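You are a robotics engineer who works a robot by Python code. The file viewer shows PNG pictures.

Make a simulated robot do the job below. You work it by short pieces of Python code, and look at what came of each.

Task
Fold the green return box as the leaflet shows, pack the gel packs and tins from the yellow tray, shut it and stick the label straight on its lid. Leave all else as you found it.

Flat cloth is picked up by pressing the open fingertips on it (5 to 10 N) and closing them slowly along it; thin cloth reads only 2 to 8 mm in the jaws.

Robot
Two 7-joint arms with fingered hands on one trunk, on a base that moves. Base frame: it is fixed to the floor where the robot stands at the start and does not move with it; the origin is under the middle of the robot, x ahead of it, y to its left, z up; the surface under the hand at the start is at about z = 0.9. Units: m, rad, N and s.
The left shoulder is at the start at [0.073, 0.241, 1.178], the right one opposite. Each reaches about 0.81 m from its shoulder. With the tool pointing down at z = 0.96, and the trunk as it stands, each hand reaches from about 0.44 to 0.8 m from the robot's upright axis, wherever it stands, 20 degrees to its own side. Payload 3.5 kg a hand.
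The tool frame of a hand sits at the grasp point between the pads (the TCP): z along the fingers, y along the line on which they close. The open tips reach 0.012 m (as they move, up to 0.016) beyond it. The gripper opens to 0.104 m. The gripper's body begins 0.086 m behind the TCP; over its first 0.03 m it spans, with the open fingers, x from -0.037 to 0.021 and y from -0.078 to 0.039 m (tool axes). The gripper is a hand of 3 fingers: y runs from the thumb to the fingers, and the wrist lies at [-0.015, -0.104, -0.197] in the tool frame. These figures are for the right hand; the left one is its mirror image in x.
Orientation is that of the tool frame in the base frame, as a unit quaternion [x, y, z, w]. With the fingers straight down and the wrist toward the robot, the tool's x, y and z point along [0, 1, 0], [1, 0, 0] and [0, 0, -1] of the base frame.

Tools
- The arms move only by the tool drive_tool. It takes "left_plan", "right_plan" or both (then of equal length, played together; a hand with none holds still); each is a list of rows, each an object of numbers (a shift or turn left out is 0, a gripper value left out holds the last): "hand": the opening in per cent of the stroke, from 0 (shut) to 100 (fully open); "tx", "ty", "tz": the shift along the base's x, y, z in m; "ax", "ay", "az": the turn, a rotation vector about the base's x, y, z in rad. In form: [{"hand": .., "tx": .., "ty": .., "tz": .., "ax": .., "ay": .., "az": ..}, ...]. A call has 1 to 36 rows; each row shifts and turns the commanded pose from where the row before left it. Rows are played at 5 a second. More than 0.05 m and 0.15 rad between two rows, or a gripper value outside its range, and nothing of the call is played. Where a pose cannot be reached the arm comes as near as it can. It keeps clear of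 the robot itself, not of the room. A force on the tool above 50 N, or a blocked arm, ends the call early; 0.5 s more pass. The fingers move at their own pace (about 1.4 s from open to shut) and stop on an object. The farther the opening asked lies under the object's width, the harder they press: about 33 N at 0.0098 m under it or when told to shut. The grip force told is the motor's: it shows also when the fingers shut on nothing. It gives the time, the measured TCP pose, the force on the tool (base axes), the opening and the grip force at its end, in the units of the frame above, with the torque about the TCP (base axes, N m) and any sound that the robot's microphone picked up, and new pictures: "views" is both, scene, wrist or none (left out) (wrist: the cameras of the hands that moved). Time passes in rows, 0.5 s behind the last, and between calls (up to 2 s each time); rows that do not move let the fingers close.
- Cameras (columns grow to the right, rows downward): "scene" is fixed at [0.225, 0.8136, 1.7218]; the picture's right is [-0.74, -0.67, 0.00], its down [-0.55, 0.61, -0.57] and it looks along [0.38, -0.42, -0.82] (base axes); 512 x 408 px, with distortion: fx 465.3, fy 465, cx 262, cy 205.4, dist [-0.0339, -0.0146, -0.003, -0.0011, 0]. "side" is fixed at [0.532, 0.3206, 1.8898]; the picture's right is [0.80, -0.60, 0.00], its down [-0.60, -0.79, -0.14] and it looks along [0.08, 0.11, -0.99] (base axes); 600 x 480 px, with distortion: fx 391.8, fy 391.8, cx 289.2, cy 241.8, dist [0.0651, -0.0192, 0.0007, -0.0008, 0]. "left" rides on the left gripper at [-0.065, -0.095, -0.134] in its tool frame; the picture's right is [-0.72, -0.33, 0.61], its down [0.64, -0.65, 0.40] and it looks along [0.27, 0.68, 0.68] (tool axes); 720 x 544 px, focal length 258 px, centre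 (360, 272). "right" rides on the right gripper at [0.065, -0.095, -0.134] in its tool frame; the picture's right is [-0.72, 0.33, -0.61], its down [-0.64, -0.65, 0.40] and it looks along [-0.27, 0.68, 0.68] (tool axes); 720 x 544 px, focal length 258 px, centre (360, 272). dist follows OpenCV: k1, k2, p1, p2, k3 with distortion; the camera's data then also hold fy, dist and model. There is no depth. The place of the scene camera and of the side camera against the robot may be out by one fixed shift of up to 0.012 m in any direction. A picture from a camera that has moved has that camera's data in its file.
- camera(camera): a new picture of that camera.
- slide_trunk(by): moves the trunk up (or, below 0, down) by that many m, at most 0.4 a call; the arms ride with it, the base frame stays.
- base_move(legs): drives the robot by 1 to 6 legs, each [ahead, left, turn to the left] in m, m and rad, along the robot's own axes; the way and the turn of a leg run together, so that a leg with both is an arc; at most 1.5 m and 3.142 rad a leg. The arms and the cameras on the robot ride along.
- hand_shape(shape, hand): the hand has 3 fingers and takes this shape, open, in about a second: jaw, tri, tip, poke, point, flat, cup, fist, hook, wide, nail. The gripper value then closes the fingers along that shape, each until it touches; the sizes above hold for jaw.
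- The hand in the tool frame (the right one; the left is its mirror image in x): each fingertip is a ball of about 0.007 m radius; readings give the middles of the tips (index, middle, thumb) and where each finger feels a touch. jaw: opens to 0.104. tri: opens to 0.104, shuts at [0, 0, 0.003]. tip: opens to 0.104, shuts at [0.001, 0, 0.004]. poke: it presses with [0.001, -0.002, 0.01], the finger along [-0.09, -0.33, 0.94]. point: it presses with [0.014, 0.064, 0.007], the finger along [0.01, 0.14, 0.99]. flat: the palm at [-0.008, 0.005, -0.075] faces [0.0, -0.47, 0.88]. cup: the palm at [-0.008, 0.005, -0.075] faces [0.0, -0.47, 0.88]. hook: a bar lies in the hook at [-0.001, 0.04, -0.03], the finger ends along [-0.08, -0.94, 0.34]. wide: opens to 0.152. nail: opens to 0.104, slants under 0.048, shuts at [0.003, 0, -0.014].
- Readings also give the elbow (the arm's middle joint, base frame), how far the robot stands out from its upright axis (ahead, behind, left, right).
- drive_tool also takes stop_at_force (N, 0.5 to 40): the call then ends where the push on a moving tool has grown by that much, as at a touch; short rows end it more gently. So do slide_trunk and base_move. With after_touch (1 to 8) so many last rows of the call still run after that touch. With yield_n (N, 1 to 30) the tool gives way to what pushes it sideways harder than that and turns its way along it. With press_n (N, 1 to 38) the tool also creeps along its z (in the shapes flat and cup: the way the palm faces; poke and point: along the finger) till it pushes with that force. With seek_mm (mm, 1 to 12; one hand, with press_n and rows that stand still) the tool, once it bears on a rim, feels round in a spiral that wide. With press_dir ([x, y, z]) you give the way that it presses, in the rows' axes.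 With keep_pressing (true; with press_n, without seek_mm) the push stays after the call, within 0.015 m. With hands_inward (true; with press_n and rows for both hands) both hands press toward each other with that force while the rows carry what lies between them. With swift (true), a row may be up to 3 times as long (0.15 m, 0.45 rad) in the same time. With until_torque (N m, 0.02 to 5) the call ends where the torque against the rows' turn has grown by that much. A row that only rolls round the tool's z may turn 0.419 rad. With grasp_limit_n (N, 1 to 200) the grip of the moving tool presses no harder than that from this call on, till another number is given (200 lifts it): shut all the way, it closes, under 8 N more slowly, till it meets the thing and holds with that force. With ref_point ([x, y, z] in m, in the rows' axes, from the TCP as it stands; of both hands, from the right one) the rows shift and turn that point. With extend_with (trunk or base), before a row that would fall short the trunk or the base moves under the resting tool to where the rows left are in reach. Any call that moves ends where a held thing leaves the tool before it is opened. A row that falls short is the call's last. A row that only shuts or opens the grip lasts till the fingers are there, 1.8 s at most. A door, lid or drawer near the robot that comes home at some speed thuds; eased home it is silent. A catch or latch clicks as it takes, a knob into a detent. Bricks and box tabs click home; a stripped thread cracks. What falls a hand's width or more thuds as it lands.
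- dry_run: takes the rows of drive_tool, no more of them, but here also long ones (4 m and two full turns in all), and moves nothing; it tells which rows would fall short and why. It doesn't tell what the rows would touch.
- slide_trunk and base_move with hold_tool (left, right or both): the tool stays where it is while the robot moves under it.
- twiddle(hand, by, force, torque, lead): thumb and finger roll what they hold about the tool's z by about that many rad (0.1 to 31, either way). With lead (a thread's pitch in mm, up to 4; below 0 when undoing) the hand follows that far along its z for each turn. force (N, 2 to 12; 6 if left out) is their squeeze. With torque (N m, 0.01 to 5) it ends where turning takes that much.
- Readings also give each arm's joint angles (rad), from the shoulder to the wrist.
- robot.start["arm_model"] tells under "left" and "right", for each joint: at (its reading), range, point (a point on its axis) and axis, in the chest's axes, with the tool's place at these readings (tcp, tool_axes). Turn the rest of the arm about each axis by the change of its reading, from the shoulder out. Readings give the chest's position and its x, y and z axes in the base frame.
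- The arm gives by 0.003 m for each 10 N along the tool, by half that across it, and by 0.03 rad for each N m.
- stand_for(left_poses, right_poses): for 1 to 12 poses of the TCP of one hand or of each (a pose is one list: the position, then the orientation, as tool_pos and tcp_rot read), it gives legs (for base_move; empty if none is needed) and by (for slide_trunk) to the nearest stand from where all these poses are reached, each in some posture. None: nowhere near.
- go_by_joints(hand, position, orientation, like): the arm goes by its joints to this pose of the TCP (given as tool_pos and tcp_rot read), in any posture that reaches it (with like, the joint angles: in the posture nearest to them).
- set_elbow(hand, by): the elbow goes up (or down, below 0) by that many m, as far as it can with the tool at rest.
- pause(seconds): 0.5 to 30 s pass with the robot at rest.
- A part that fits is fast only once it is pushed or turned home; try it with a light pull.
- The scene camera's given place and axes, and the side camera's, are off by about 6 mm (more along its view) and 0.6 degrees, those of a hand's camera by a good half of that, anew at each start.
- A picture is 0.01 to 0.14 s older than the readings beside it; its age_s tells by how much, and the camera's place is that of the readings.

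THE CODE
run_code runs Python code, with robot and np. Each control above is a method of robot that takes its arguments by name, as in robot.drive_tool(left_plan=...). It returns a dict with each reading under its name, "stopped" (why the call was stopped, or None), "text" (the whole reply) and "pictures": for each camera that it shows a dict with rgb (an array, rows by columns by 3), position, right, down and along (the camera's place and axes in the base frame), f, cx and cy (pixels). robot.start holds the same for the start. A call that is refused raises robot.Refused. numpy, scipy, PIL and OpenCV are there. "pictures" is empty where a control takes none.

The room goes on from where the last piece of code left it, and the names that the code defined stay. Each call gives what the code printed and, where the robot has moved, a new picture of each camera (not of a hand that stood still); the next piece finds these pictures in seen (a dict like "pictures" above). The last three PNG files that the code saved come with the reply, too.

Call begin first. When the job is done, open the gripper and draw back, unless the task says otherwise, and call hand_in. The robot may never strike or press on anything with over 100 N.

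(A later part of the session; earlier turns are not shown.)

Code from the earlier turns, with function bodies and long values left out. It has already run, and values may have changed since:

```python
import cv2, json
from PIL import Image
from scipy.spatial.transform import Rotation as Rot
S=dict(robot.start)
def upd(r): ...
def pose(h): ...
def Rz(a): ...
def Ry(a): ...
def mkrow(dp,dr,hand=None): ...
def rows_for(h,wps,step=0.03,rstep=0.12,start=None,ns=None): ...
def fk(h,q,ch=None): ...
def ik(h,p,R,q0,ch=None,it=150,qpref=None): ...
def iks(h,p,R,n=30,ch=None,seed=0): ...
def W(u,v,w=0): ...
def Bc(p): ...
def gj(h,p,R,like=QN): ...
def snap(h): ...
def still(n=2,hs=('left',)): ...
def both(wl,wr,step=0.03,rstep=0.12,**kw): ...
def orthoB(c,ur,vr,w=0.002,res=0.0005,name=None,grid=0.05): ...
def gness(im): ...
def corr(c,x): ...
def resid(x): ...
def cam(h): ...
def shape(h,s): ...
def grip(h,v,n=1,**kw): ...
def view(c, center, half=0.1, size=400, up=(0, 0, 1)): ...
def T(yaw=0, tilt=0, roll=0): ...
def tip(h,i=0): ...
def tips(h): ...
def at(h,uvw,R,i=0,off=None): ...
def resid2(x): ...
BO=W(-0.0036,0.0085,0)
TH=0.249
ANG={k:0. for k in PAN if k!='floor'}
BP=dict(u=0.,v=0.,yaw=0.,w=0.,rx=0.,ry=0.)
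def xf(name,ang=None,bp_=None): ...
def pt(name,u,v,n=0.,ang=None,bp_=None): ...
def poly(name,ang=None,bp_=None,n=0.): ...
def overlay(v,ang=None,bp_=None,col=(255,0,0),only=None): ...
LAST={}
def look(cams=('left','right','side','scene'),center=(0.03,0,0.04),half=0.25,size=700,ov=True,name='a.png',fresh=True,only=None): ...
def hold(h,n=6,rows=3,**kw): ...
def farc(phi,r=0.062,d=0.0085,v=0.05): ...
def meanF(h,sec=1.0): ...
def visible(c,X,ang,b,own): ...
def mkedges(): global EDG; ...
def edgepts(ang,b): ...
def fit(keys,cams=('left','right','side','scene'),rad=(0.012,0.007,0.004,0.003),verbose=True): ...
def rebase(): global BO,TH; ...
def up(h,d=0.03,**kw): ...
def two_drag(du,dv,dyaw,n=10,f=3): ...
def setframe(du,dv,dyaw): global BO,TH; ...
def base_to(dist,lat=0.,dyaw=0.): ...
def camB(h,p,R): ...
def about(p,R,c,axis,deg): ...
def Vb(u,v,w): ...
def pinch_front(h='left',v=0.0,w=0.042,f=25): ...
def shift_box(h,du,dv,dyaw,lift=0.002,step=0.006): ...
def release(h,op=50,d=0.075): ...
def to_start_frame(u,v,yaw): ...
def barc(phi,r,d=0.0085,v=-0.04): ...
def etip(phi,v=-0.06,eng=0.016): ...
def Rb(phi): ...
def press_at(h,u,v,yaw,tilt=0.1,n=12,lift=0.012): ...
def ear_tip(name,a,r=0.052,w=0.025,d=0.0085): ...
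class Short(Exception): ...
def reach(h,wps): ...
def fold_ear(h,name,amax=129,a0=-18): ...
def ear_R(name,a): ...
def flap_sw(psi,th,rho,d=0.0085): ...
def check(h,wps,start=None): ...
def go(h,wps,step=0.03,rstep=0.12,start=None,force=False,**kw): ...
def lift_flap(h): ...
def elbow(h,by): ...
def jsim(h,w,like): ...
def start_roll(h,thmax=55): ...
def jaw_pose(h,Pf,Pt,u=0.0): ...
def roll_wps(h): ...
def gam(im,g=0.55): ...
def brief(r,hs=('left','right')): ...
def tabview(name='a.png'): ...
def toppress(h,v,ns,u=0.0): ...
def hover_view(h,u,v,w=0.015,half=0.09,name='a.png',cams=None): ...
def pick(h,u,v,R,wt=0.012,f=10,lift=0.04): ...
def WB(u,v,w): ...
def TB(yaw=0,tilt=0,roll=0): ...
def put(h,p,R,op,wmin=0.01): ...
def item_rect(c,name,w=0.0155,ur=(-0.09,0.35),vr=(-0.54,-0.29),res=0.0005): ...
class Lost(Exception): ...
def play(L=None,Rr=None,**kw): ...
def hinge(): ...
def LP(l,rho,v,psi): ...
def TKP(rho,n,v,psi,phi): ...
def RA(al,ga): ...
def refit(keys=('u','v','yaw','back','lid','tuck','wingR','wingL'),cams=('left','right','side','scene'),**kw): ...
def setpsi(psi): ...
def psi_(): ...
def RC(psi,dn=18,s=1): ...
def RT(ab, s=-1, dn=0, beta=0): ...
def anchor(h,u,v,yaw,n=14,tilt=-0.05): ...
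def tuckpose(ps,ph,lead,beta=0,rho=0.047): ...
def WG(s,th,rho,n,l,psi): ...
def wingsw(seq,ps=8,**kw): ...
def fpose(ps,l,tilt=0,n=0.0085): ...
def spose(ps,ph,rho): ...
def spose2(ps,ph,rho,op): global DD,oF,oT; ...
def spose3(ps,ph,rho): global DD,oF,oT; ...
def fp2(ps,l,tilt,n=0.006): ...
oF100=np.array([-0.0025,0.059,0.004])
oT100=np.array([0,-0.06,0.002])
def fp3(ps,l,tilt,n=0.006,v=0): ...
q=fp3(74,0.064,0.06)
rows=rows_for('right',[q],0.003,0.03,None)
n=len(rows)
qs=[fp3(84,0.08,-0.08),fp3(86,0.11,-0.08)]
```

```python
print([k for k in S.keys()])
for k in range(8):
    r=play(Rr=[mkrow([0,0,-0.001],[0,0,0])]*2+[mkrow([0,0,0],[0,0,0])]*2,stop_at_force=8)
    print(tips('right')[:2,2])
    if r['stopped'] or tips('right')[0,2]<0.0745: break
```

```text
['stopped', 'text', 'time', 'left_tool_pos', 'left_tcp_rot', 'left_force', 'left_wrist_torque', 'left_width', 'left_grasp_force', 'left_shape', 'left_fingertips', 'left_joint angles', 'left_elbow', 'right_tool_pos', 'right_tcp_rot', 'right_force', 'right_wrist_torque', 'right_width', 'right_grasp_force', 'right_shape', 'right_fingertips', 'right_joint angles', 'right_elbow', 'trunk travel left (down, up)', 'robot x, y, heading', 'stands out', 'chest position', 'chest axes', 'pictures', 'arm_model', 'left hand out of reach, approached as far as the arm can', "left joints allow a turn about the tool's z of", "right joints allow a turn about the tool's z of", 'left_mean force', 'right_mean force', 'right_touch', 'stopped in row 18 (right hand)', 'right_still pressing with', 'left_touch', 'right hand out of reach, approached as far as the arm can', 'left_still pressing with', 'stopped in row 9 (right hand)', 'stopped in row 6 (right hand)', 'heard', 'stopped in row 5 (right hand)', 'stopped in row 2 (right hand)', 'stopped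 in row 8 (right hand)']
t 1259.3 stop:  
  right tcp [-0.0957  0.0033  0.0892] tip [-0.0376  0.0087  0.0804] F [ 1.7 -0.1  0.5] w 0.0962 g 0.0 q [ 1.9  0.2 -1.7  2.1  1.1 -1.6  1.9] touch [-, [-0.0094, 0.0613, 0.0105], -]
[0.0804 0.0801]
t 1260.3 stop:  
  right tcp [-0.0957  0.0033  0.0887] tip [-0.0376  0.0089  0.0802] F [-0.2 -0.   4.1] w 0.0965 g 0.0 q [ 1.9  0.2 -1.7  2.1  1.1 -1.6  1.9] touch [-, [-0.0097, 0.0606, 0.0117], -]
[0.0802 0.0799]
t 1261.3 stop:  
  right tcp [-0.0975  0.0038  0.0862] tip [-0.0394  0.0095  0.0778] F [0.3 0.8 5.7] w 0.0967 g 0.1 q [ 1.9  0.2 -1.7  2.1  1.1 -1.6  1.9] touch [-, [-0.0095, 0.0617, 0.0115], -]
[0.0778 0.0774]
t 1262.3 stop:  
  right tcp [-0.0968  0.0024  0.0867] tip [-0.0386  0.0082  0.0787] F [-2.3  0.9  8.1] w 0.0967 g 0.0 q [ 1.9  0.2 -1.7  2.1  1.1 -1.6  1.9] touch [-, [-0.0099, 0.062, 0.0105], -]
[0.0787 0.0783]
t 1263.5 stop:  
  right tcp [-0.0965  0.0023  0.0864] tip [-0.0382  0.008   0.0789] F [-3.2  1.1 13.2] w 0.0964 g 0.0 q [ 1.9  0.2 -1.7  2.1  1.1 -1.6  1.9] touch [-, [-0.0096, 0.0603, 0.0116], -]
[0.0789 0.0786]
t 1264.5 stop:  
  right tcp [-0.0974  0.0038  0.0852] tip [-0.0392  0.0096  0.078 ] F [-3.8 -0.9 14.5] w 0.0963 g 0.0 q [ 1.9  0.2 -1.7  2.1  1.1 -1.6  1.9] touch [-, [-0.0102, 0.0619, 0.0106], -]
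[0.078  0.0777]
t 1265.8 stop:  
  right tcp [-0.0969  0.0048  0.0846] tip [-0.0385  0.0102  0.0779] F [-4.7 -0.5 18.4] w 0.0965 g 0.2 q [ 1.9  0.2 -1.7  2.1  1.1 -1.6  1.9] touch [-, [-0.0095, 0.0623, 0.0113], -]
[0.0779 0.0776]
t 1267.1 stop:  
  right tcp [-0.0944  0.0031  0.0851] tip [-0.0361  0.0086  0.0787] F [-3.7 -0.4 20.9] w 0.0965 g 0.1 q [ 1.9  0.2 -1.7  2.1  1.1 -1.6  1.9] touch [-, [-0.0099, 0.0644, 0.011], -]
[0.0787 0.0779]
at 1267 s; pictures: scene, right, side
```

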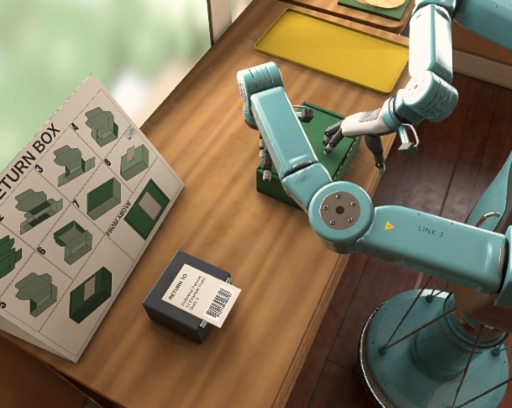

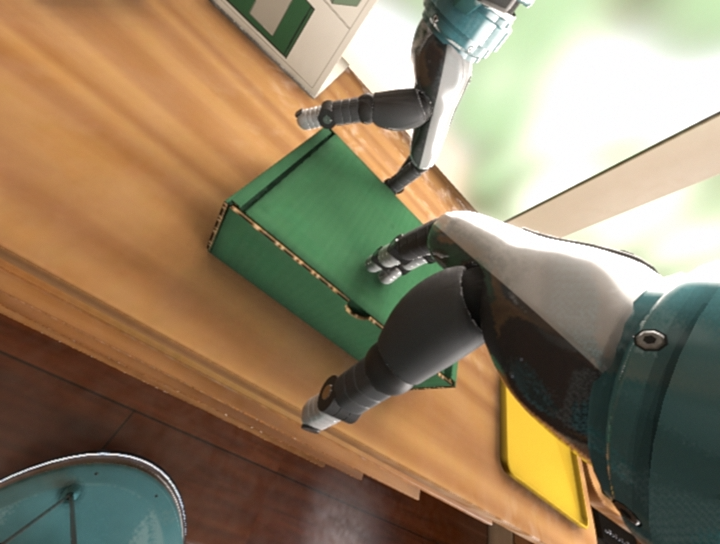

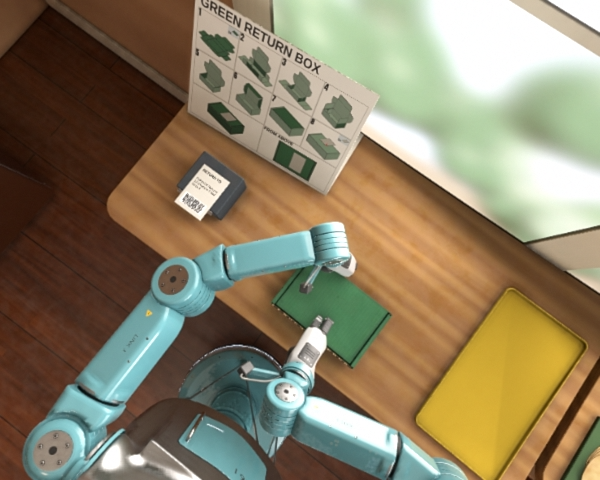

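```python
print(meanF('right',3.0))
ANG['tuck']=90; ANG['lid']=90-ANG['back']+91
refit(keys=('u','v','yaw','back','lid'),cams=('left','right','side','scene'),rad=(0.004,0.003))
for k in range(7):
    r=play(Rr=[mkrow([0,0,0.001],[0,0,0])]*3+[mkrow([0,0,0],[0,0,0])]*2)
refit(keys=('u','v','yaw','back','lid'),cams=('left','right','side','scene'),rad=(0.008,0.004,0.003))
look(center=(-0.0,0,0.06),half=0.17,ov=False)
```

```text
[-0.9965  0.5541 18.6   ]
fit {'u': -0.0008, 'v': 0.0019, 'yaw': 0.0191, 'back': 88.9, 'lid': 92.5} n 674 med 0.38
psi 91.3
t 1274.5 stop:  
  right tcp [-0.0947  0.0026  0.0856] tip [-0.0363  0.0081  0.0788] F [-0.4  1.  14.2] w 0.0964 g 0.1 q [ 1.9  0.2 -1.7  2.1  1.1 -1.6  1.9] touch [-, [-0.0103, 0.0626, 0.0112], -]
t 1275.6 stop:  
  right tcp [-0.0942  0.0034  0.0852] tip [-0.036   0.009   0.0776] F [ 2.   0.5 10.6] w 0.0963 g 0.2 q [ 1.9  0.2 -1.7  2.1  1.1 -1.6  1.9] touch [-, [-0.0088, 0.0623, 0.0106], -]
t 1276.8 stop:  
  right tcp [-0.0947  0.0037  0.0861] tip [-0.0365  0.0091  0.0781] F [ 2.4 -0.3  7.4] w 0.0964 g 0.1 q [ 1.9  0.2 -1.7  2.1  1.1 -1.6  1.9] touch [-, [-0.0085, 0.0612, 0.0128], -]
t 1278.3 stop:  
  right tcp [-0.097   0.0025  0.0884] tip [-0.0389  0.0079  0.0795] F [-1.7 -0.2  3.1] w 0.0952 g 0.1 q [ 1.9  0.2 -1.7  2.1  1.1 -1.6  1.9] touch [-, [-0.0091, 0.0582, 0.0114], -]
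t 1279.4 stop:  
  right tcp [-0.0963  0.0033  0.0904] tip [-0.0383  0.0088  0.0812] F [ 0.4 -0.8 -0.3] w 0.0965 g 0.2 q [ 1.9  0.2 -1.6  2.1  1.2 -1.6  1.9]  
t 1280.5 stop:  
  right tcp [-0.097   0.0029  0.0926] tip [-0.0389  0.0083  0.0834] F [-0.8 -0.4  0.3] w 0.0962 g 0.1 q [ 1.9  0.2 -1.6  2.1  1.2 -1.6  1.9]  
t 1281.6 stop:  
  right tcp [-0.0965  0.0037  0.0959] tip [-0.0384  0.0091  0.0867] F [-0.1 -0.2  0.8] w 0.0962 g 0.1 q [ 1.9  0.2 -1.6  2.1  1.2 -1.6  1.9]  
fit {'u': 0.0, 'v': 0.0025, 'yaw': 0.0152, 'back': 89.4, 'lid': 91.5} n 661 med 0.38
psi 90.9
at 1283 s; pictures: scene, right, side, a.png
```

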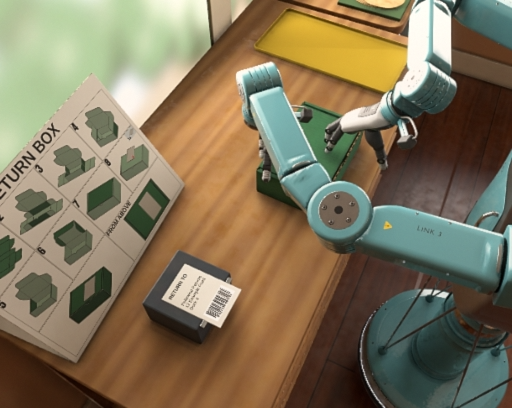

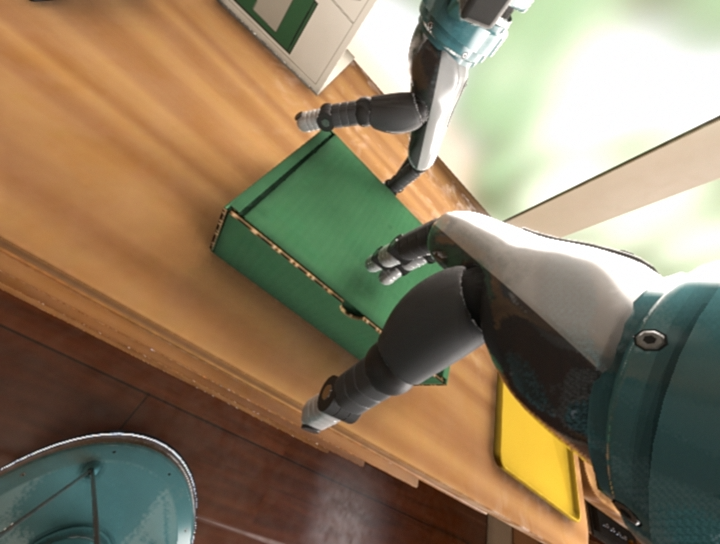

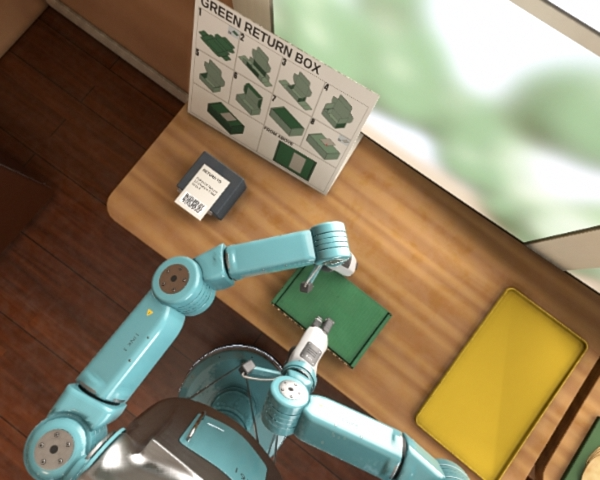

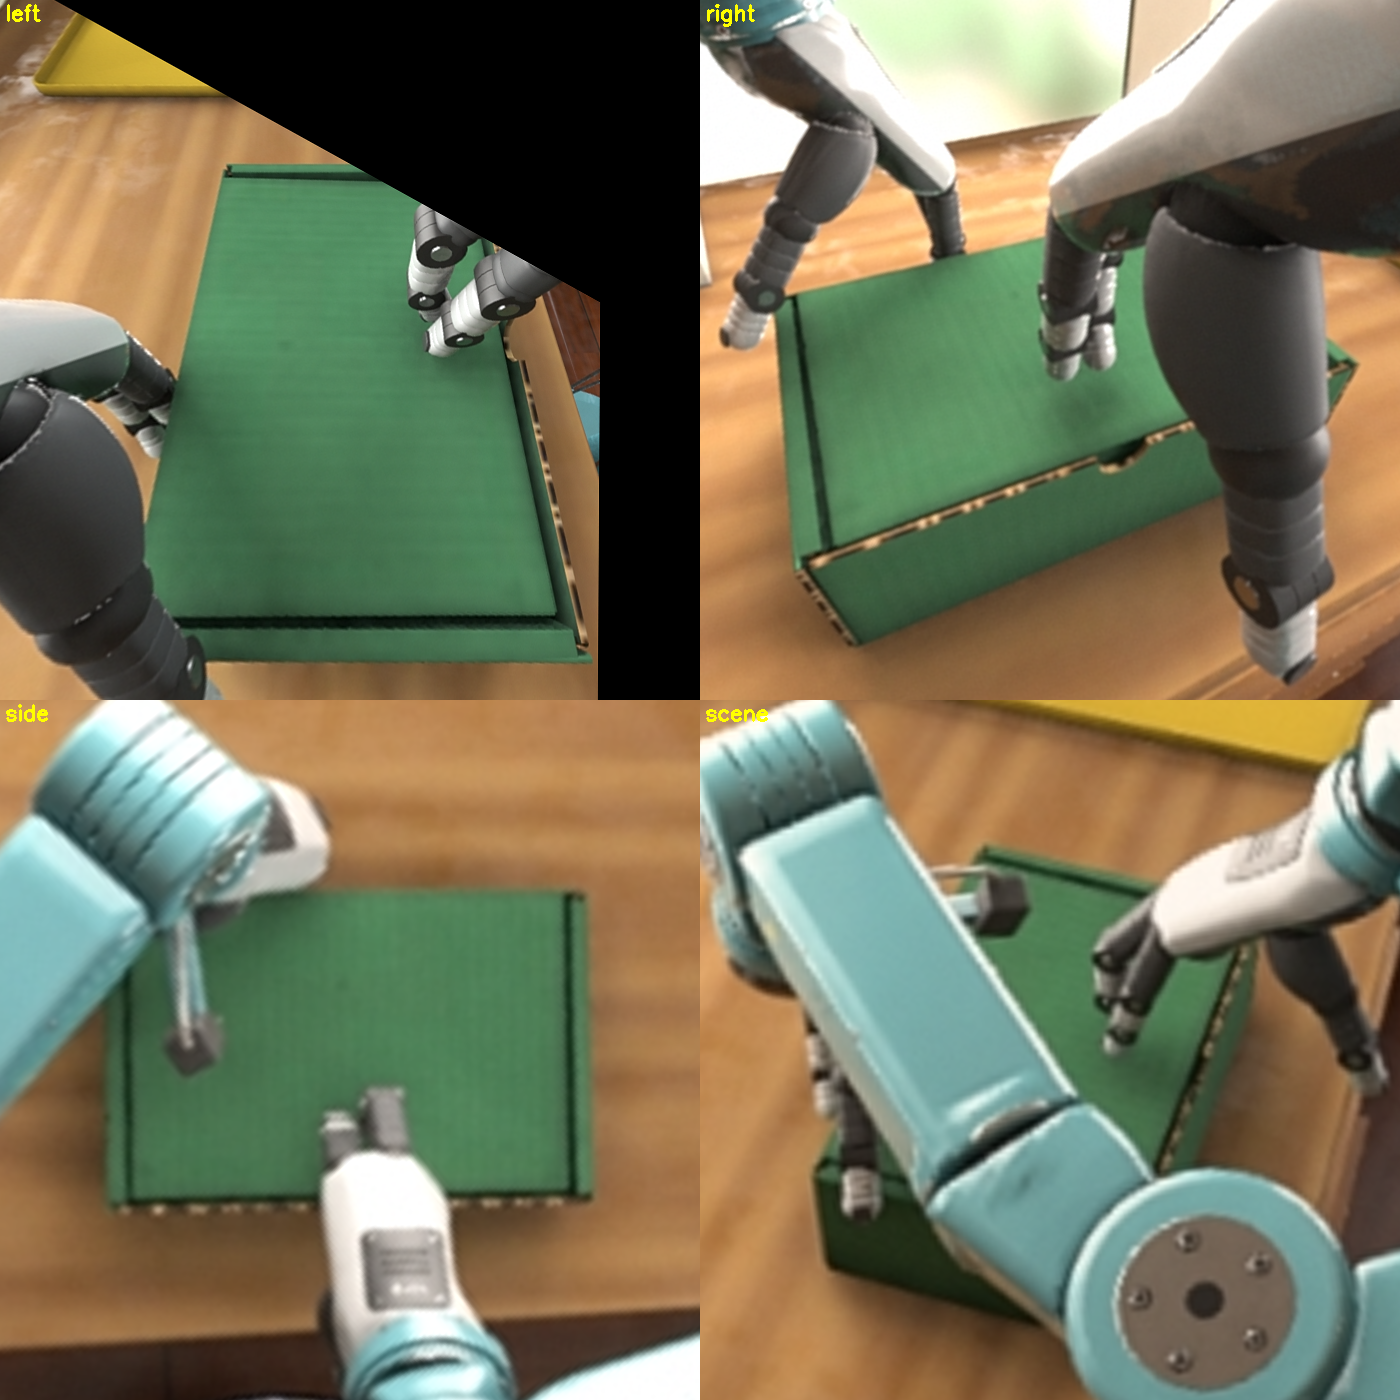

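```python
p,R=pose('left')
du=Rz(TH).apply([1,0,0]); dv=Rz(TH).apply([0,1,0])
print(reach('left',[(p+du*0.012,R),(p+du*0.012+[0,0,0.13],R)]))
go('left',[(p+du*0.012,R),(p+du*0.012+[0,0,0.13],R)],step=0.015)
p,R=pose('right')
go('right',[(p+[0,0,0.08],R)],step=0.02)
refit(keys=('u','v','yaw','back','lid'),cams=('left','right','side','scene'),rad=(0.008,0.004,0.003))
```

```text
[0.552 0.567]
t 1287.7 stop:  
  left tcp [0.0791 0.0842 0.1844] tip [0.0971 0.0344 0.1567] F [-0.3 -0.2  0.1] w 0.0953 g 0.1 q [ 1.8  0.  -1.1  0.7  1.4 -1.7 -0.5]  
t 1288.9 stop:  
  right tcp [-0.0973  0.0018  0.1744] tip [-0.0393  0.0073  0.1652] F [-0.  -0.1 -0.6] w 0.0962 g 0.0 q [ 2.   0.2 -1.5  2.   1.3 -1.7  1.8]  
fit {'u': -0.0004, 'v': 0.002, 'yaw': 0.0172, 'back': 89.0, 'lid': 92.0} n 728 med 0.48
psi 91.0
at 1289 s; pictures: scene, right, left, side
```

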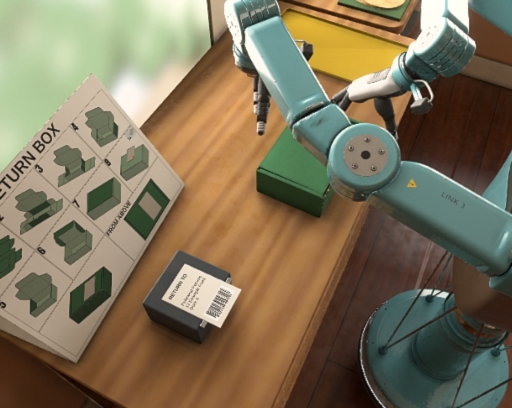

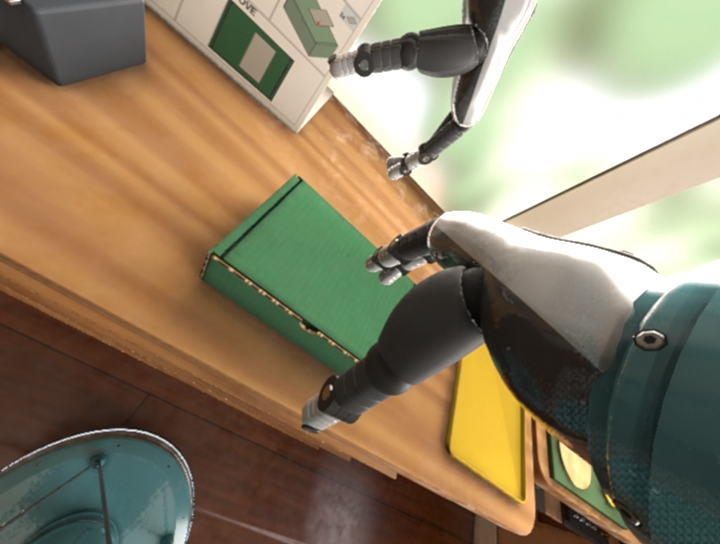

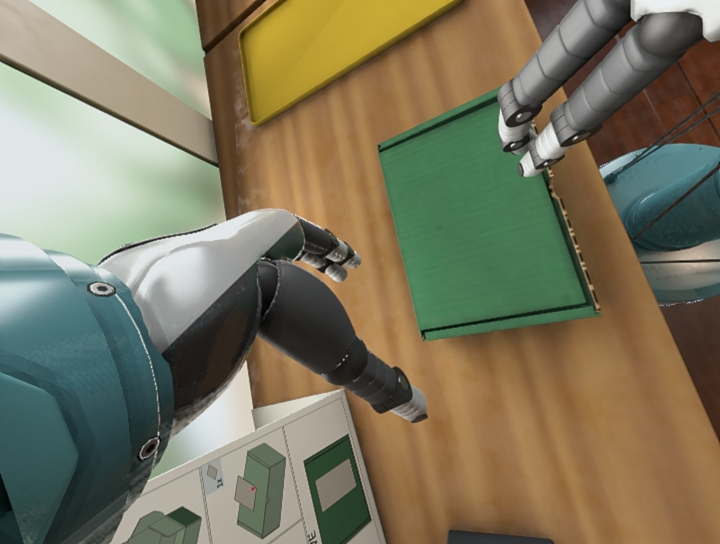

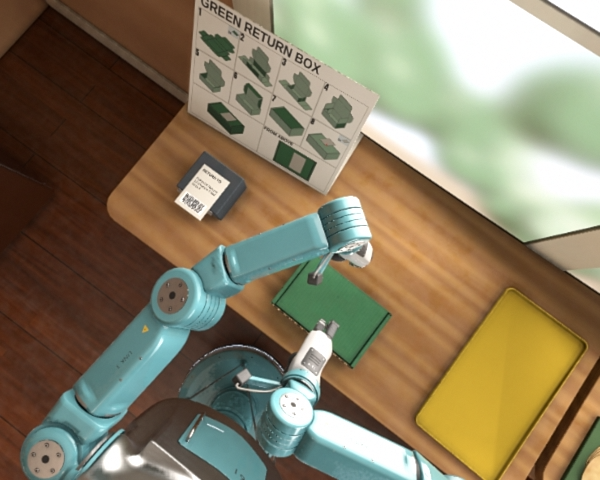

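```python
rebase(); print(BO,TH,BP)
q=[(W(0.03,0.14,0.22),T(-0.6,-0.2)),(W(-0.02,0.22,0.2),T(0.0,0.1))]
print(reach('left',q))
go('left',q)
for k in ('left','side','scene'): LAST[k]=cam(k)
ims=[orthoB(LAST[k],(-0.08,0.14),(0.29,0.51),w=0.07,res=0.0004,grid=0.02) for k in ('left','side','scene')]
Image.fromarray(np.hstack(ims)).save('a.png')
```

```text
box vs start [ 0.0193 -0.0081  0.    ] 0.009
[0.5957 0.2375 0.9   ] 0.2584350169160147 {'u': 0.0, 'v': 0.0, 'yaw': 0.0, 'w': 0, 'rx': 0, 'ry': 0}
[0.459 0.318]
t 1293.6 stop:  
  left tcp [-0.0207  0.2183  0.1994] tip [0.0386 0.2126 0.2036] F [-0.4 -0.5 -0.2] w 0.0953 g 0.0 q [ 1.5  0.9 -1.   2.2  1.  -1.7  1.1]
at 1294 s; pictures: scene, left, side, a.png
```

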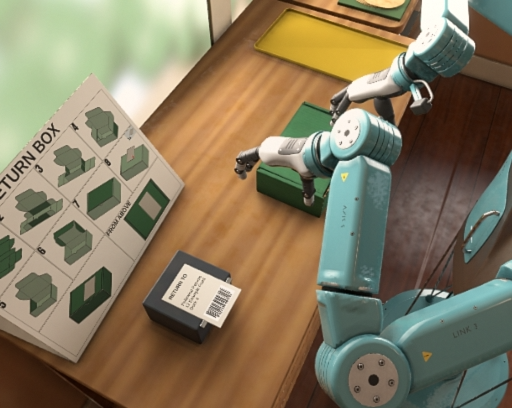

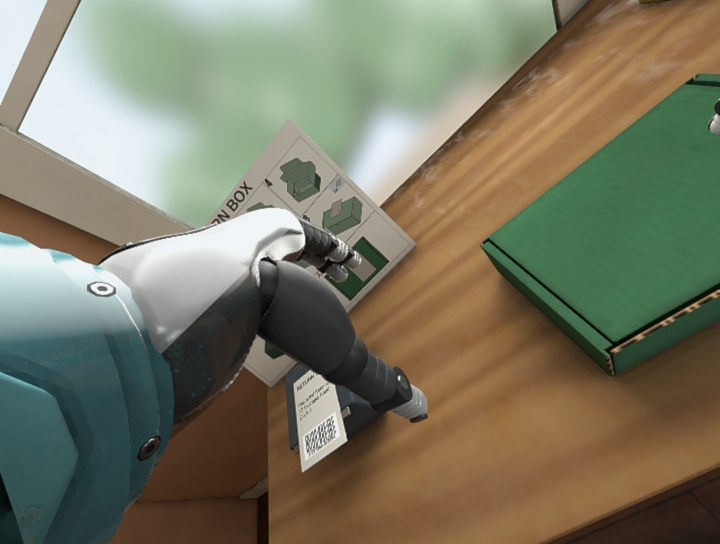

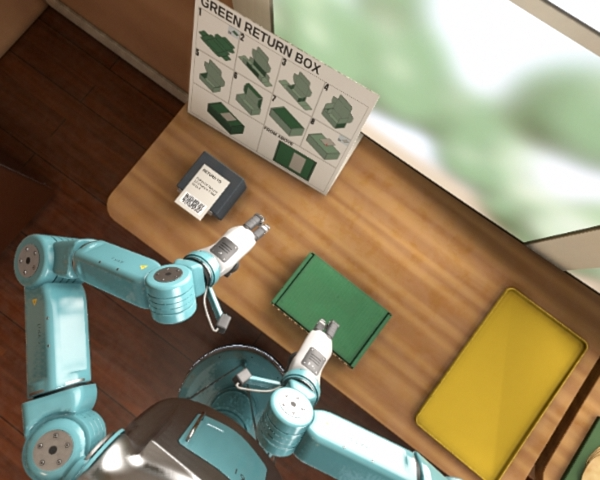

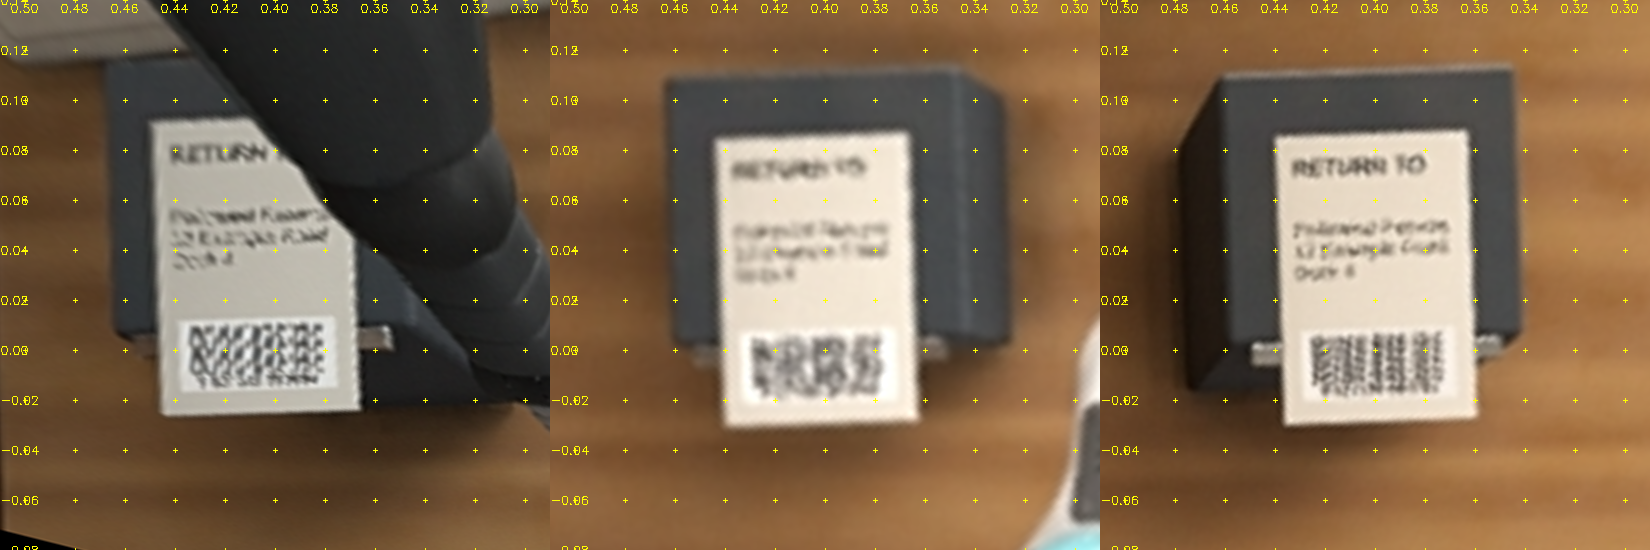

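```python
q=[(W(0.06,0.27,0.2),T(0.7,0.1))]
print(reach('left',q))
go('left',q)
c=LAST['left']=cam('left')
print(Bc(c['position']))
v=view(c,W(0.23,0.25,0.08),0.12,1000)
Image.fromarray(v['rgb']).save('a.png')
```

```text
[0.415]
t 1297.6 stop:  
  left tcp [0.0609 0.2722 0.2001] tip [0.1103 0.3056 0.2033] F [-0.1  0.5 -0.1] w 0.0953 g 0.1 q [ 1.8  0.7 -1.3  1.7  0.9 -1.9  1.5]  
[0.0191 0.1526 0.3297]
at 1298 s; pictures: scene, left, side, a.png
```

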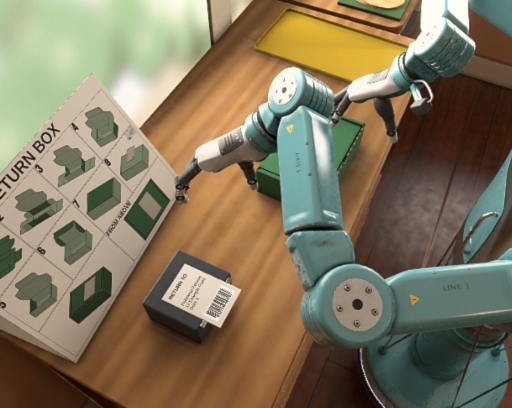

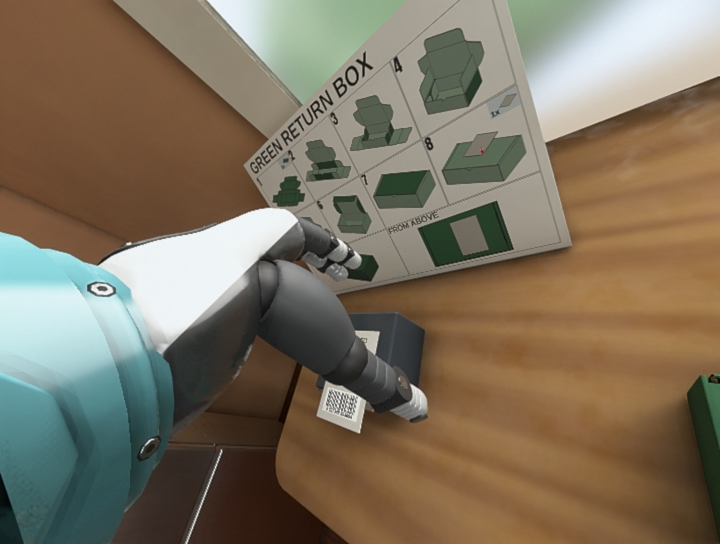

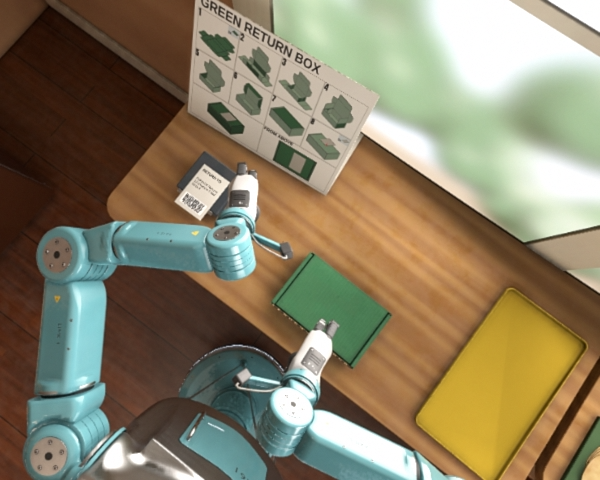

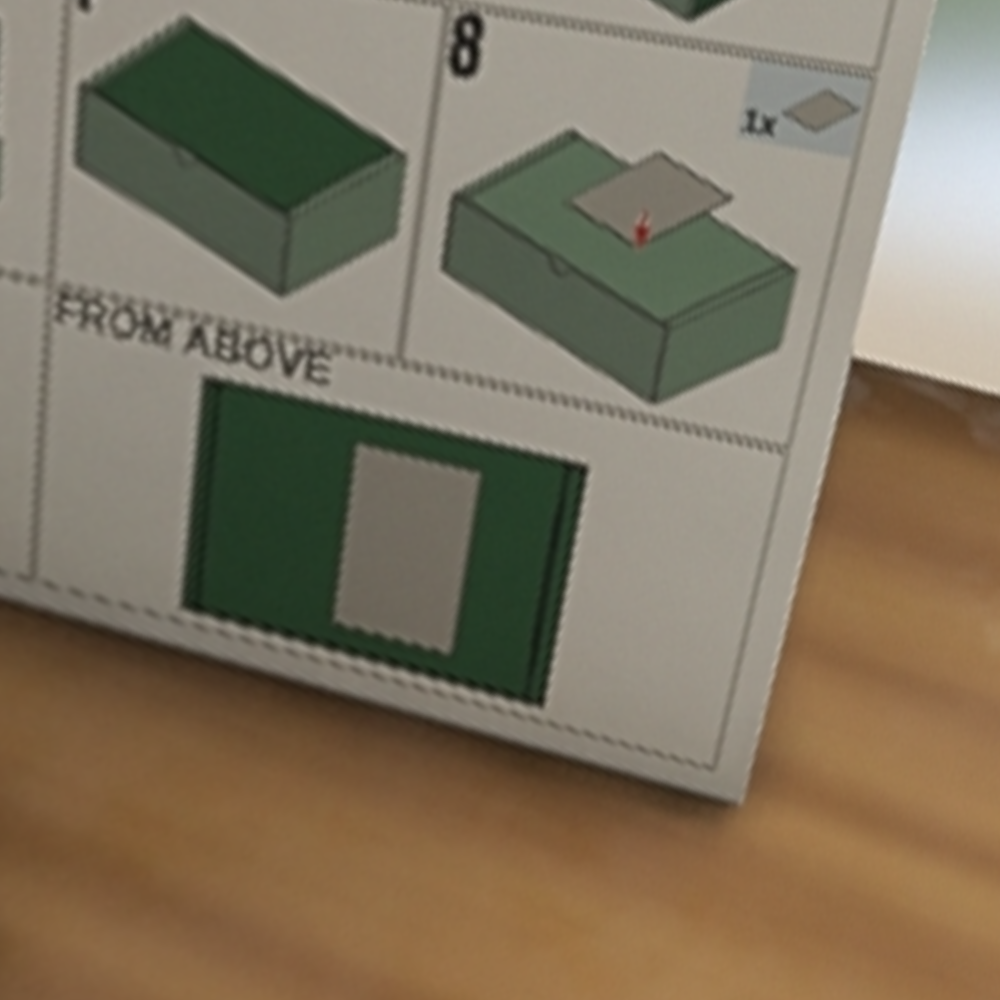

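```python
src=np.float32([[204,377],[588,465],[543,707],[182,606]]); dst=np.float32([[0.0765,0.118],[0.0765,-0.118],[-0.0765,-0.118],[-0.0765,0.118]])
H=cv2.getPerspectiveTransform(src,dst)
Lc=cv2.perspectiveTransform(np.float32([[[357,443],[482,472],[449,657],[333,623]]]),H)[0]
print(Lc,Lc.mean(0))
LAB1=dict(LAST['left'])
v=view(c,W(0.0,0.40,0.07),0.08,900)
Image.fromarray(v['rgb']).save('a.png')
```

```text
[[ 0.0578  0.017 ]
 [ 0.0581 -0.0594]
 [-0.0612 -0.0576]
 [-0.0598  0.0171]] [-0.0013 -0.0207]
at 1298 s; pictures: a.png
```

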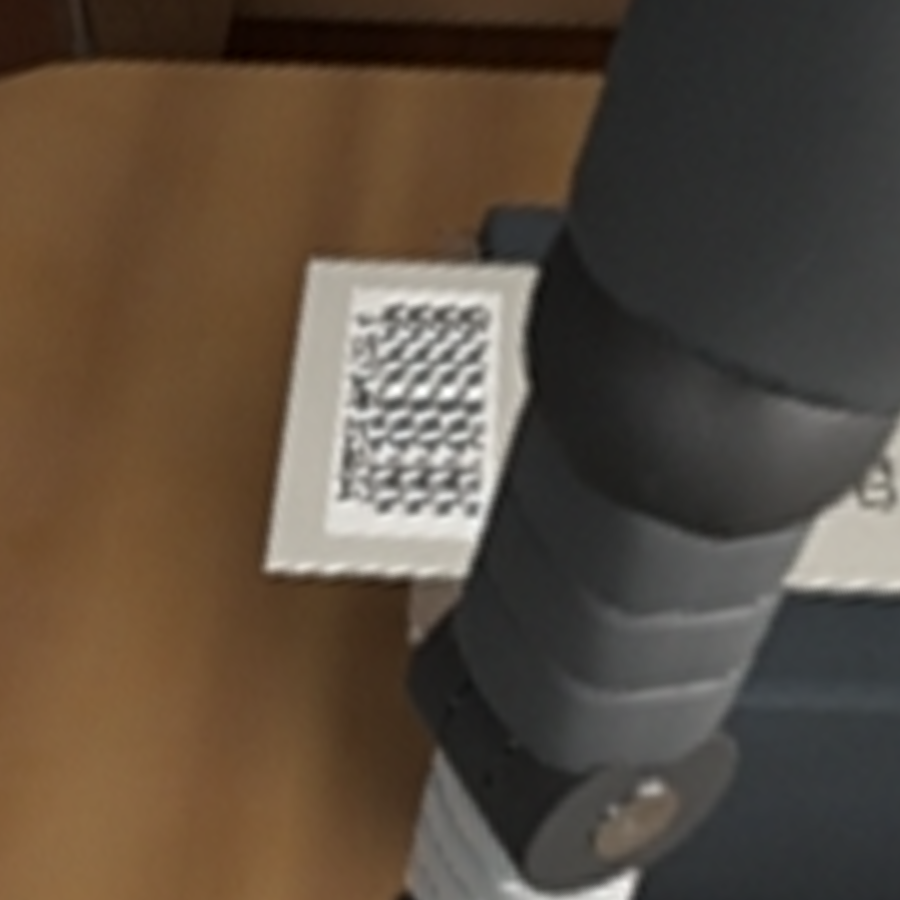

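```python
def RL(al,yaw=0,sup=False):
    R=T(yaw,np.pi/2-np.radians(al))
    return R*Rot.from_rotvec([0,0,np.pi]) if sup else R
for sup in (False,True):
  for al in ((15,25) if not sup else (0,15)):
    for nm,P,yws in (('printer',(-0.02,0.40,0.072),(0,0.3)),('box',(-0.05,-0.02,0.097),(0,-0.4))):
      for yw in yws:
        o=iks('left',W(*P),RL(al,yw,sup),n=24)
        print('sup',sup,'al',al,nm,yw,len(o),[(round(a[0],2),a[1].round(1).tolist(),Bc(a[2]).round(2).tolist()) for a in o[:2]])
```

```text
sup False al 15 printer 0 18 [(np.float64(0.58), [-0.3, 0.9, 0.0, 1.9, 1.2, 0.6, -0.4], [-0.51, 0.46, 0.09]), (np.float64(0.58), [-0.3, 0.7, 0.2, 1.9, 0.8, 0.4, -0.2], [-0.52, 0.42, 0.05])]
sup False al 15 printer 0.3 13 [(np.float64(0.48), [-0.2, 0.6, -0.0, 2.0, 1.5, 0.7, -1.1], [-0.5, 0.41, 0.04]), (np.float64(0.48), [0.3, 1.2, -1.0, 2.0, -1.3, -1.4, 2.2], [-0.41, 0.51, 0.16])]
sup False al 15 box 0 10 [(np.float64(0.57), [0.6, 0.2, -1.4, 1.9, -1.4, -1.4, 1.4], [-0.31, 0.27, 0.01]), (np.float64(0.57), [0.6, 0.2, -1.4, 1.9, -1.5, -1.3, 1.4], [-0.32, 0.27, 0.01])]
sup False al 15 box -0.4 12 [(np.float64(0.43), [0.0, 0.1, -0.7, 2.1, 1.4, 0.2, -1.5], [-0.46, 0.24, -0.02]), (np.float64(0.43), [0.6, 0.5, -1.3, 2.1, -1.4, -0.9, 1.7], [-0.32, 0.35, 0.03])]
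sup False al 25 printer 0 17 [(np.float64(0.46), [0.3, 1.5, -0.9, 2.1, -1.3, -1.0, 2.5], [-0.43, 0.53, 0.23]), (np.float64(0.46), [-0.2, 0.4, 0.4, 2.1, 1.8, -0.1, -1.2], [-0.51, 0.36, 0.02])]
sup False al 25 printer 0.3 15 [(np.float64(0.35), [-0.2, 0.7, 0.0, 2.2, 2.0, 0.6, -1.5], [-0.51, 0.42, 0.05]), (np.float64(0.35), [0.3, 1.3, -0.9, 2.2, -1.0, -1.3, 2.1], [-0.42, 0.52, 0.19])]
sup False al 25 box 0 11 [(np.float64(0.46), [0.5, 0.2, -1.3, 2.1, -1.3, -1.3, 1.2], [-0.33, 0.25, -0.0]), (np.float64(0.46), [0.5, 0.2, -1.3, 2.1, -1.3, -1.4, 1.2], [-0.32, 0.26, 0.0])]
sup False al 25 box -0.4 12 [(np.float64(0.31), [0.2, 0.2, -0.8, 2.2, 2.2, 0.5, -2.2], [-0.42, 0.27, -0.02]), (np.float64(0.31), [0.9, 0.5, -1.5, 2.2, 2.1, 1.2, -1.6], [-0.27, 0.36, 0.07])]
sup True al 0 printer 0 21 [(np.float64(0.22), [-0.0, 0.7, 0.3, 2.3, -2.5, 1.2, 0.2], [-0.46, 0.42, 0.04]), (np.float64(0.22), [0.2, 0.2, 0.5, 2.3, -2.6, 1.5, -0.3], [-0.4, 0.3, -0.01])]
sup True al 0 printer 0.3 13 [(np.float64(0.17), [1.0, 1.4, -1.2, 2.3, 0.3, -1.2, -1.6], [-0.39, 0.53, 0.24]), (np.float64(0.17), [0.1, 0.4, 0.2, 2.3, 0.2, -1.5, -2.8], [-0.42, 0.35, 0.0])]
sup True al 0 box 0 12 [(np.float64(0.24), [2.1, -0.2, -2.1, 2.1, -2.3, 1.5, 2.4], [-0.16, 0.17, 0.38]), (np.float64(0.18), [0.4, -0.2, -1.0, 2.1, -0.6, -1.8, -2.5], [-0.34, 0.14, 0.01])]
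sup True al 0 box -0.4 12 [(np.float64(0.21), [0.8, 0.2, -1.1, 2.3, 0.1, -1.7, -2.3], [-0.25, 0.28, 0.06]), (np.float64(0.21), [1.0, 0.3, -1.3, 2.3, 0.1, -1.7, -2.1], [-0.22, 0.3, 0.09])]
sup True al 15 printer 0 17 [(np.float64(0.28), [0.9, 1.5, -0.9, 2.2, -2.2, 0.9, 0.9], [-0.42, 0.53, 0.27]), (np.float64(0.28), [0.8, 1.5, -0.8, 2.2, 0.9, -1.0, -2.3], [-0.42, 0.53, 0.26])]
sup True al 15 printer 0.3 20 [(np.float64(0.24), [0.8, 1.3, -0.7, 2.3, 0.7, -1.3, -2.0], [-0.38, 0.52, 0.22]), (np.float64(0.24), [0.4, 1.1, -0.3, 2.3, 0.7, -1.5, -2.1], [-0.39, 0.5, 0.16])]
sup True al 15 box 0 3 [(np.float64(0.28), [2.3, -0.1, -2.1, 2.0, -1.9, 1.1, 2.2], [-0.19, 0.18, 0.43]), (np.float64(0.04), [1.4, 0.1, -1.4, 2.0, 0.6, -2.0, -1.5], [-0.16, 0.23, 0.19])]
sup True al 15 box -0.4 8 [(np.float64(0.31), [1.4, 0.3, -1.4, 2.2, 0.7, -1.7, -1.9], [-0.17, 0.3, 0.18]), (np.float64(0.31), [1.5, 0.3, -1.5, 2.2, -2.4, 1.6, 1.4], [-0.15, 0.3, 0.23])]
at 1298 s; pictures: none, as the robot has not moved
```

```python
for du_,dv_ in ((0.10,0),(0.16,0),(0.12,0.1)):
  for nm,P,al in (('printer',(-0.02,0.40,0.072),3),('box',(-0.05,-0.02,0.097),13)):
      for yw in (0,-0.25):
        o=iks('left',W(P[0]+du_,P[1]+dv_,P[2]),RL(al,yw,True),n=40)
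        o=[a for a in o if a[1][5]<0 and a[1][6]<0]
        print(du_,dv_,nm,yw,len(o),[(round(float(a[0]),2),a[1].round(1).tolist(),Bc(a[2]).round(2).tolist()) for a in o[:2]])
```

```text
0.1 0 printer 0 13 [(0.58, [1.1, 1.3, -1.1, 1.9, 0.7, -0.8, -2.3], [-0.36, 0.52, 0.22]), (0.58, [1.0, 1.3, -1.1, 1.9, 0.7, -0.8, -2.3], [-0.36, 0.51, 0.22])]
0.1 0 printer -0.25 9 [(0.44, [-0.7, 2.1, 0.3, 1.8, 0.5, -0.1, -1.7], [-0.32, 0.5, 0.35]), (0.41, [-0.7, 2.0, 0.4, 1.8, 0.7, -0.2, -2.0], [-0.33, 0.5, 0.35])]
0.1 0 box 0 9 [(0.29, [1.4, 0.1, -1.4, 1.7, 0.6, -1.7, -1.7], [-0.15, 0.24, 0.19]), (0.28, [2.2, -0.1, -2.2, 1.7, 1.2, -1.0, -1.2], [-0.18, 0.18, 0.41])]
0.1 0 box -0.25 9 [(0.52, [1.5, 0.2, -1.4, 1.8, 0.7, -1.5, -1.9], [-0.15, 0.28, 0.21]), (0.45, [1.4, 0.2, -1.3, 1.8, 0.6, -1.6, -1.9], [-0.16, 0.28, 0.19])]
0.16 0 printer 0 13 [(0.81, [1.6, 1.1, -1.8, 1.7, 0.8, -0.6, -2.2], [-0.3, 0.5, 0.26]), (0.66, [1.3, 1.1, -1.3, 1.7, 0.8, -0.7, -2.3], [-0.31, 0.5, 0.22])]
0.16 0 printer -0.25 9 [(0.26, [-0.9, 2.2, 0.4, 1.6, 0.2, -0.0, -1.3], [-0.27, 0.47, 0.36]), (0.26, [-0.9, 2.2, 0.4, 1.6, 0.7, -0.0, -1.8], [-0.27, 0.47, 0.36])]
0.16 0 box 0 9 [(0.44, [1.4, 0.0, -1.3, 1.5, 0.6, -1.6, -1.9], [-0.15, 0.22, 0.2]), (0.42, [1.4, 0.0, -1.3, 1.5, 0.5, -1.6, -1.9], [-0.15, 0.22, 0.19])]
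0.16 0 box -0.25 9 [(0.6, [1.7, 0.2, -1.7, 1.6, 0.9, -1.2, -1.9], [-0.14, 0.27, 0.27]), (0.59, [1.5, 0.2, -1.4, 1.6, 0.7, -1.4, -2.0], [-0.15, 0.27, 0.22])]
0.12 0.1 printer 0 10 [(0.41, [-0.7, 2.2, 0.1, 1.6, -0.1, -0.1, -0.9], [-0.3, 0.48, 0.37]), (0.39, [-0.8, 2.1, 0.3, 1.6, 0.7, -0.1, -1.8], [-0.32, 0.5, 0.35])]
0.12 0.1 printer -0.25 0 []
0.12 0.1 box 0 9 [(0.34, [1.3, 0.4, -1.2, 1.9, 0.6, -1.7, -1.9], [-0.18, 0.33, 0.18]), (0.32, [1.3, 0.4, -1.2, 1.9, 0.5, -1.7, -1.9], [-0.18, 0.32, 0.17])]
0.12 0.1 box -0.25 9 [(0.55, [1.7, 0.5, -1.7, 2.0, 0.9, -1.2, -1.8], [-0.18, 0.37, 0.28]), (0.55, [1.5, 0.5, -1.4, 2.0, 0.8, -1.4, -2.0], [-0.18, 0.37, 0.22])]
at 1298 s; pictures: none, as the robot has not moved
```

```python
x,y,hd=S['robot x, y, heading']; print(Bc([x,y,0.9]),hd-TH)
r=upd(robot.base_move(legs=[[-0.14,0,0]])); brief(r)
x,y,hd=S['robot x, y, heading']; print(Bc([x,y,0.9]),hd-TH)
wq=(W(-0.11,0.38,0.20),RL(10,0,True))
q1=jsim('left',wq,[1.5,1.1,-1.4,1.9,0.8,-0.9,-2.1])
```

```text
[-0.5079 -0.0103  0.    ] 0.02856498308398525
t 1301.2 stop:  
  left tcp [-0.0779  0.2663  0.2005] tip [-0.0285  0.2997  0.2038] F [-0.5  0.2 -0.1] w 0.0953 g 0.1 q [ 1.8  0.7 -1.3  1.7  0.9 -1.9  1.5]  
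  right tcp [-0.2353 -0.0023  0.175 ] tip [-0.1772  0.0022  0.1658] F [-0.4 -0.4 -0.5] w 0.0962 g 0.1 q [ 2.   0.2 -1.5  2.   1.4 -1.7  1.8]  
[-0.6492 -0.0152  0.    ] 0.031564983083985254
target [ 1.71  1.4  -1.35  2.13  1.18 -1.18 -2.38] 0.0
  tip [-0.03  0.3   0.2 ] wrist [-0.18  0.2   0.39] elbow [-0.34  0.41  0.3 ]
  tip [-0.04  0.31  0.18] wrist [-0.19  0.23  0.38] elbow [-0.37  0.44  0.3 ]
  tip [-0.06  0.32  0.16] wrist [-0.21  0.26  0.37] elbow [-0.39  0.46  0.29]
  tip [-0.08  0.33  0.15] wrist [-0.22  0.29  0.36] elbow [-0.42  0.48  0.29]
  tip [-0.1   0.35  0.14] wrist [-0.24  0.32  0.35] elbow [-0.45  0.5   0.29]
  tip [-0.11  0.37  0.14] wrist [-0.26  0.34  0.34] elbow [-0.48  0.51  0.29]
  tip [-0.12  0.39  0.14] wrist [-0.29  0.36  0.34] elbow [-0.51  0.52  0.28]
at 1301 s; pictures: scene, right, left, side
```

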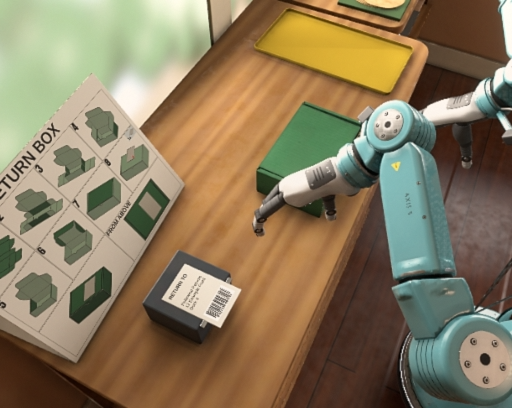

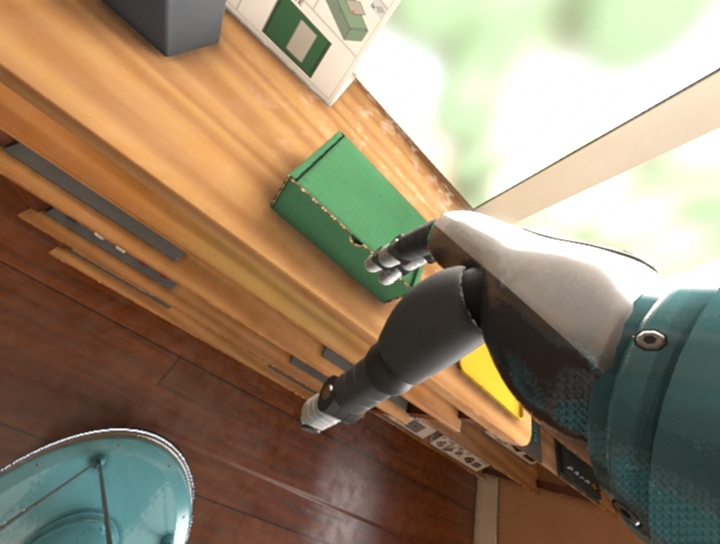

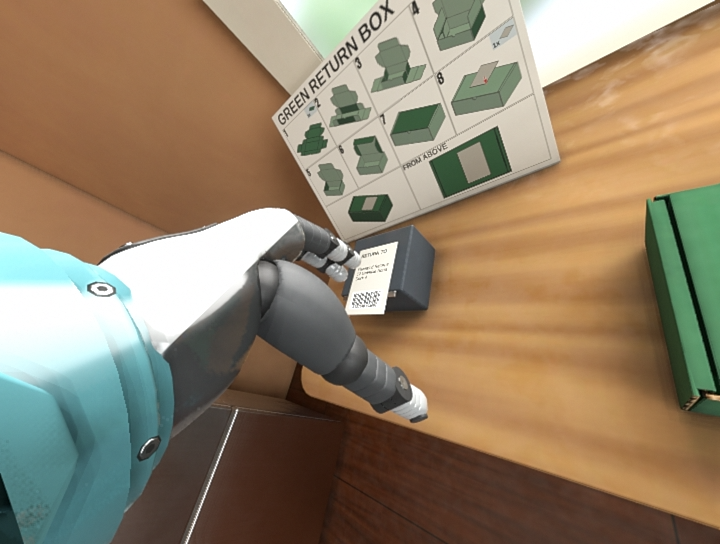

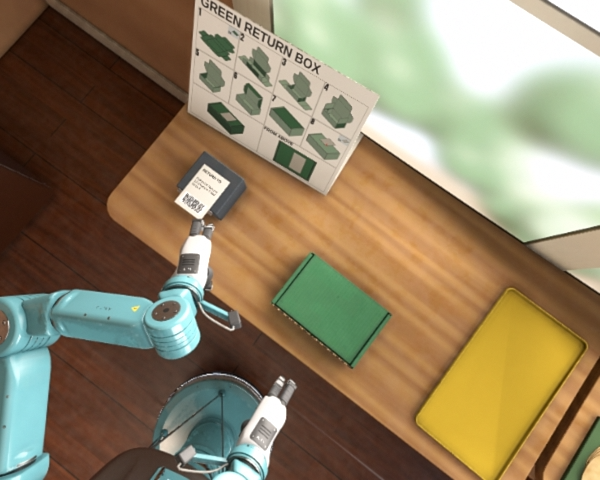

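```python
LAB2=dict(cam('left'))
grip('left',35,n=1)
try:
    gj('left',wq[0],wq[1],like=[1.5,1.3,-1.3,2.1,1.0,-1.1,-2.3])
except Exception as e:
    print('refused',e)
print(tips('left'))
```

```text
t 1309.3 stop:  
  left tcp [-0.1096  0.3805  0.1993] tip [-0.1096  0.3857  0.1747] F [ 0.2 -0.1  0.4] w 0.0372 g 0.1 q [ 1.6  1.4 -1.2  2.1  1.2 -1.2 -2.4]  
[[-0.1096  0.3857  0.1747]
 [-0.1105  0.3702  0.1741]
 [-0.1021  0.3798  0.2251]]
at 1309 s; pictures: scene, left, side
```

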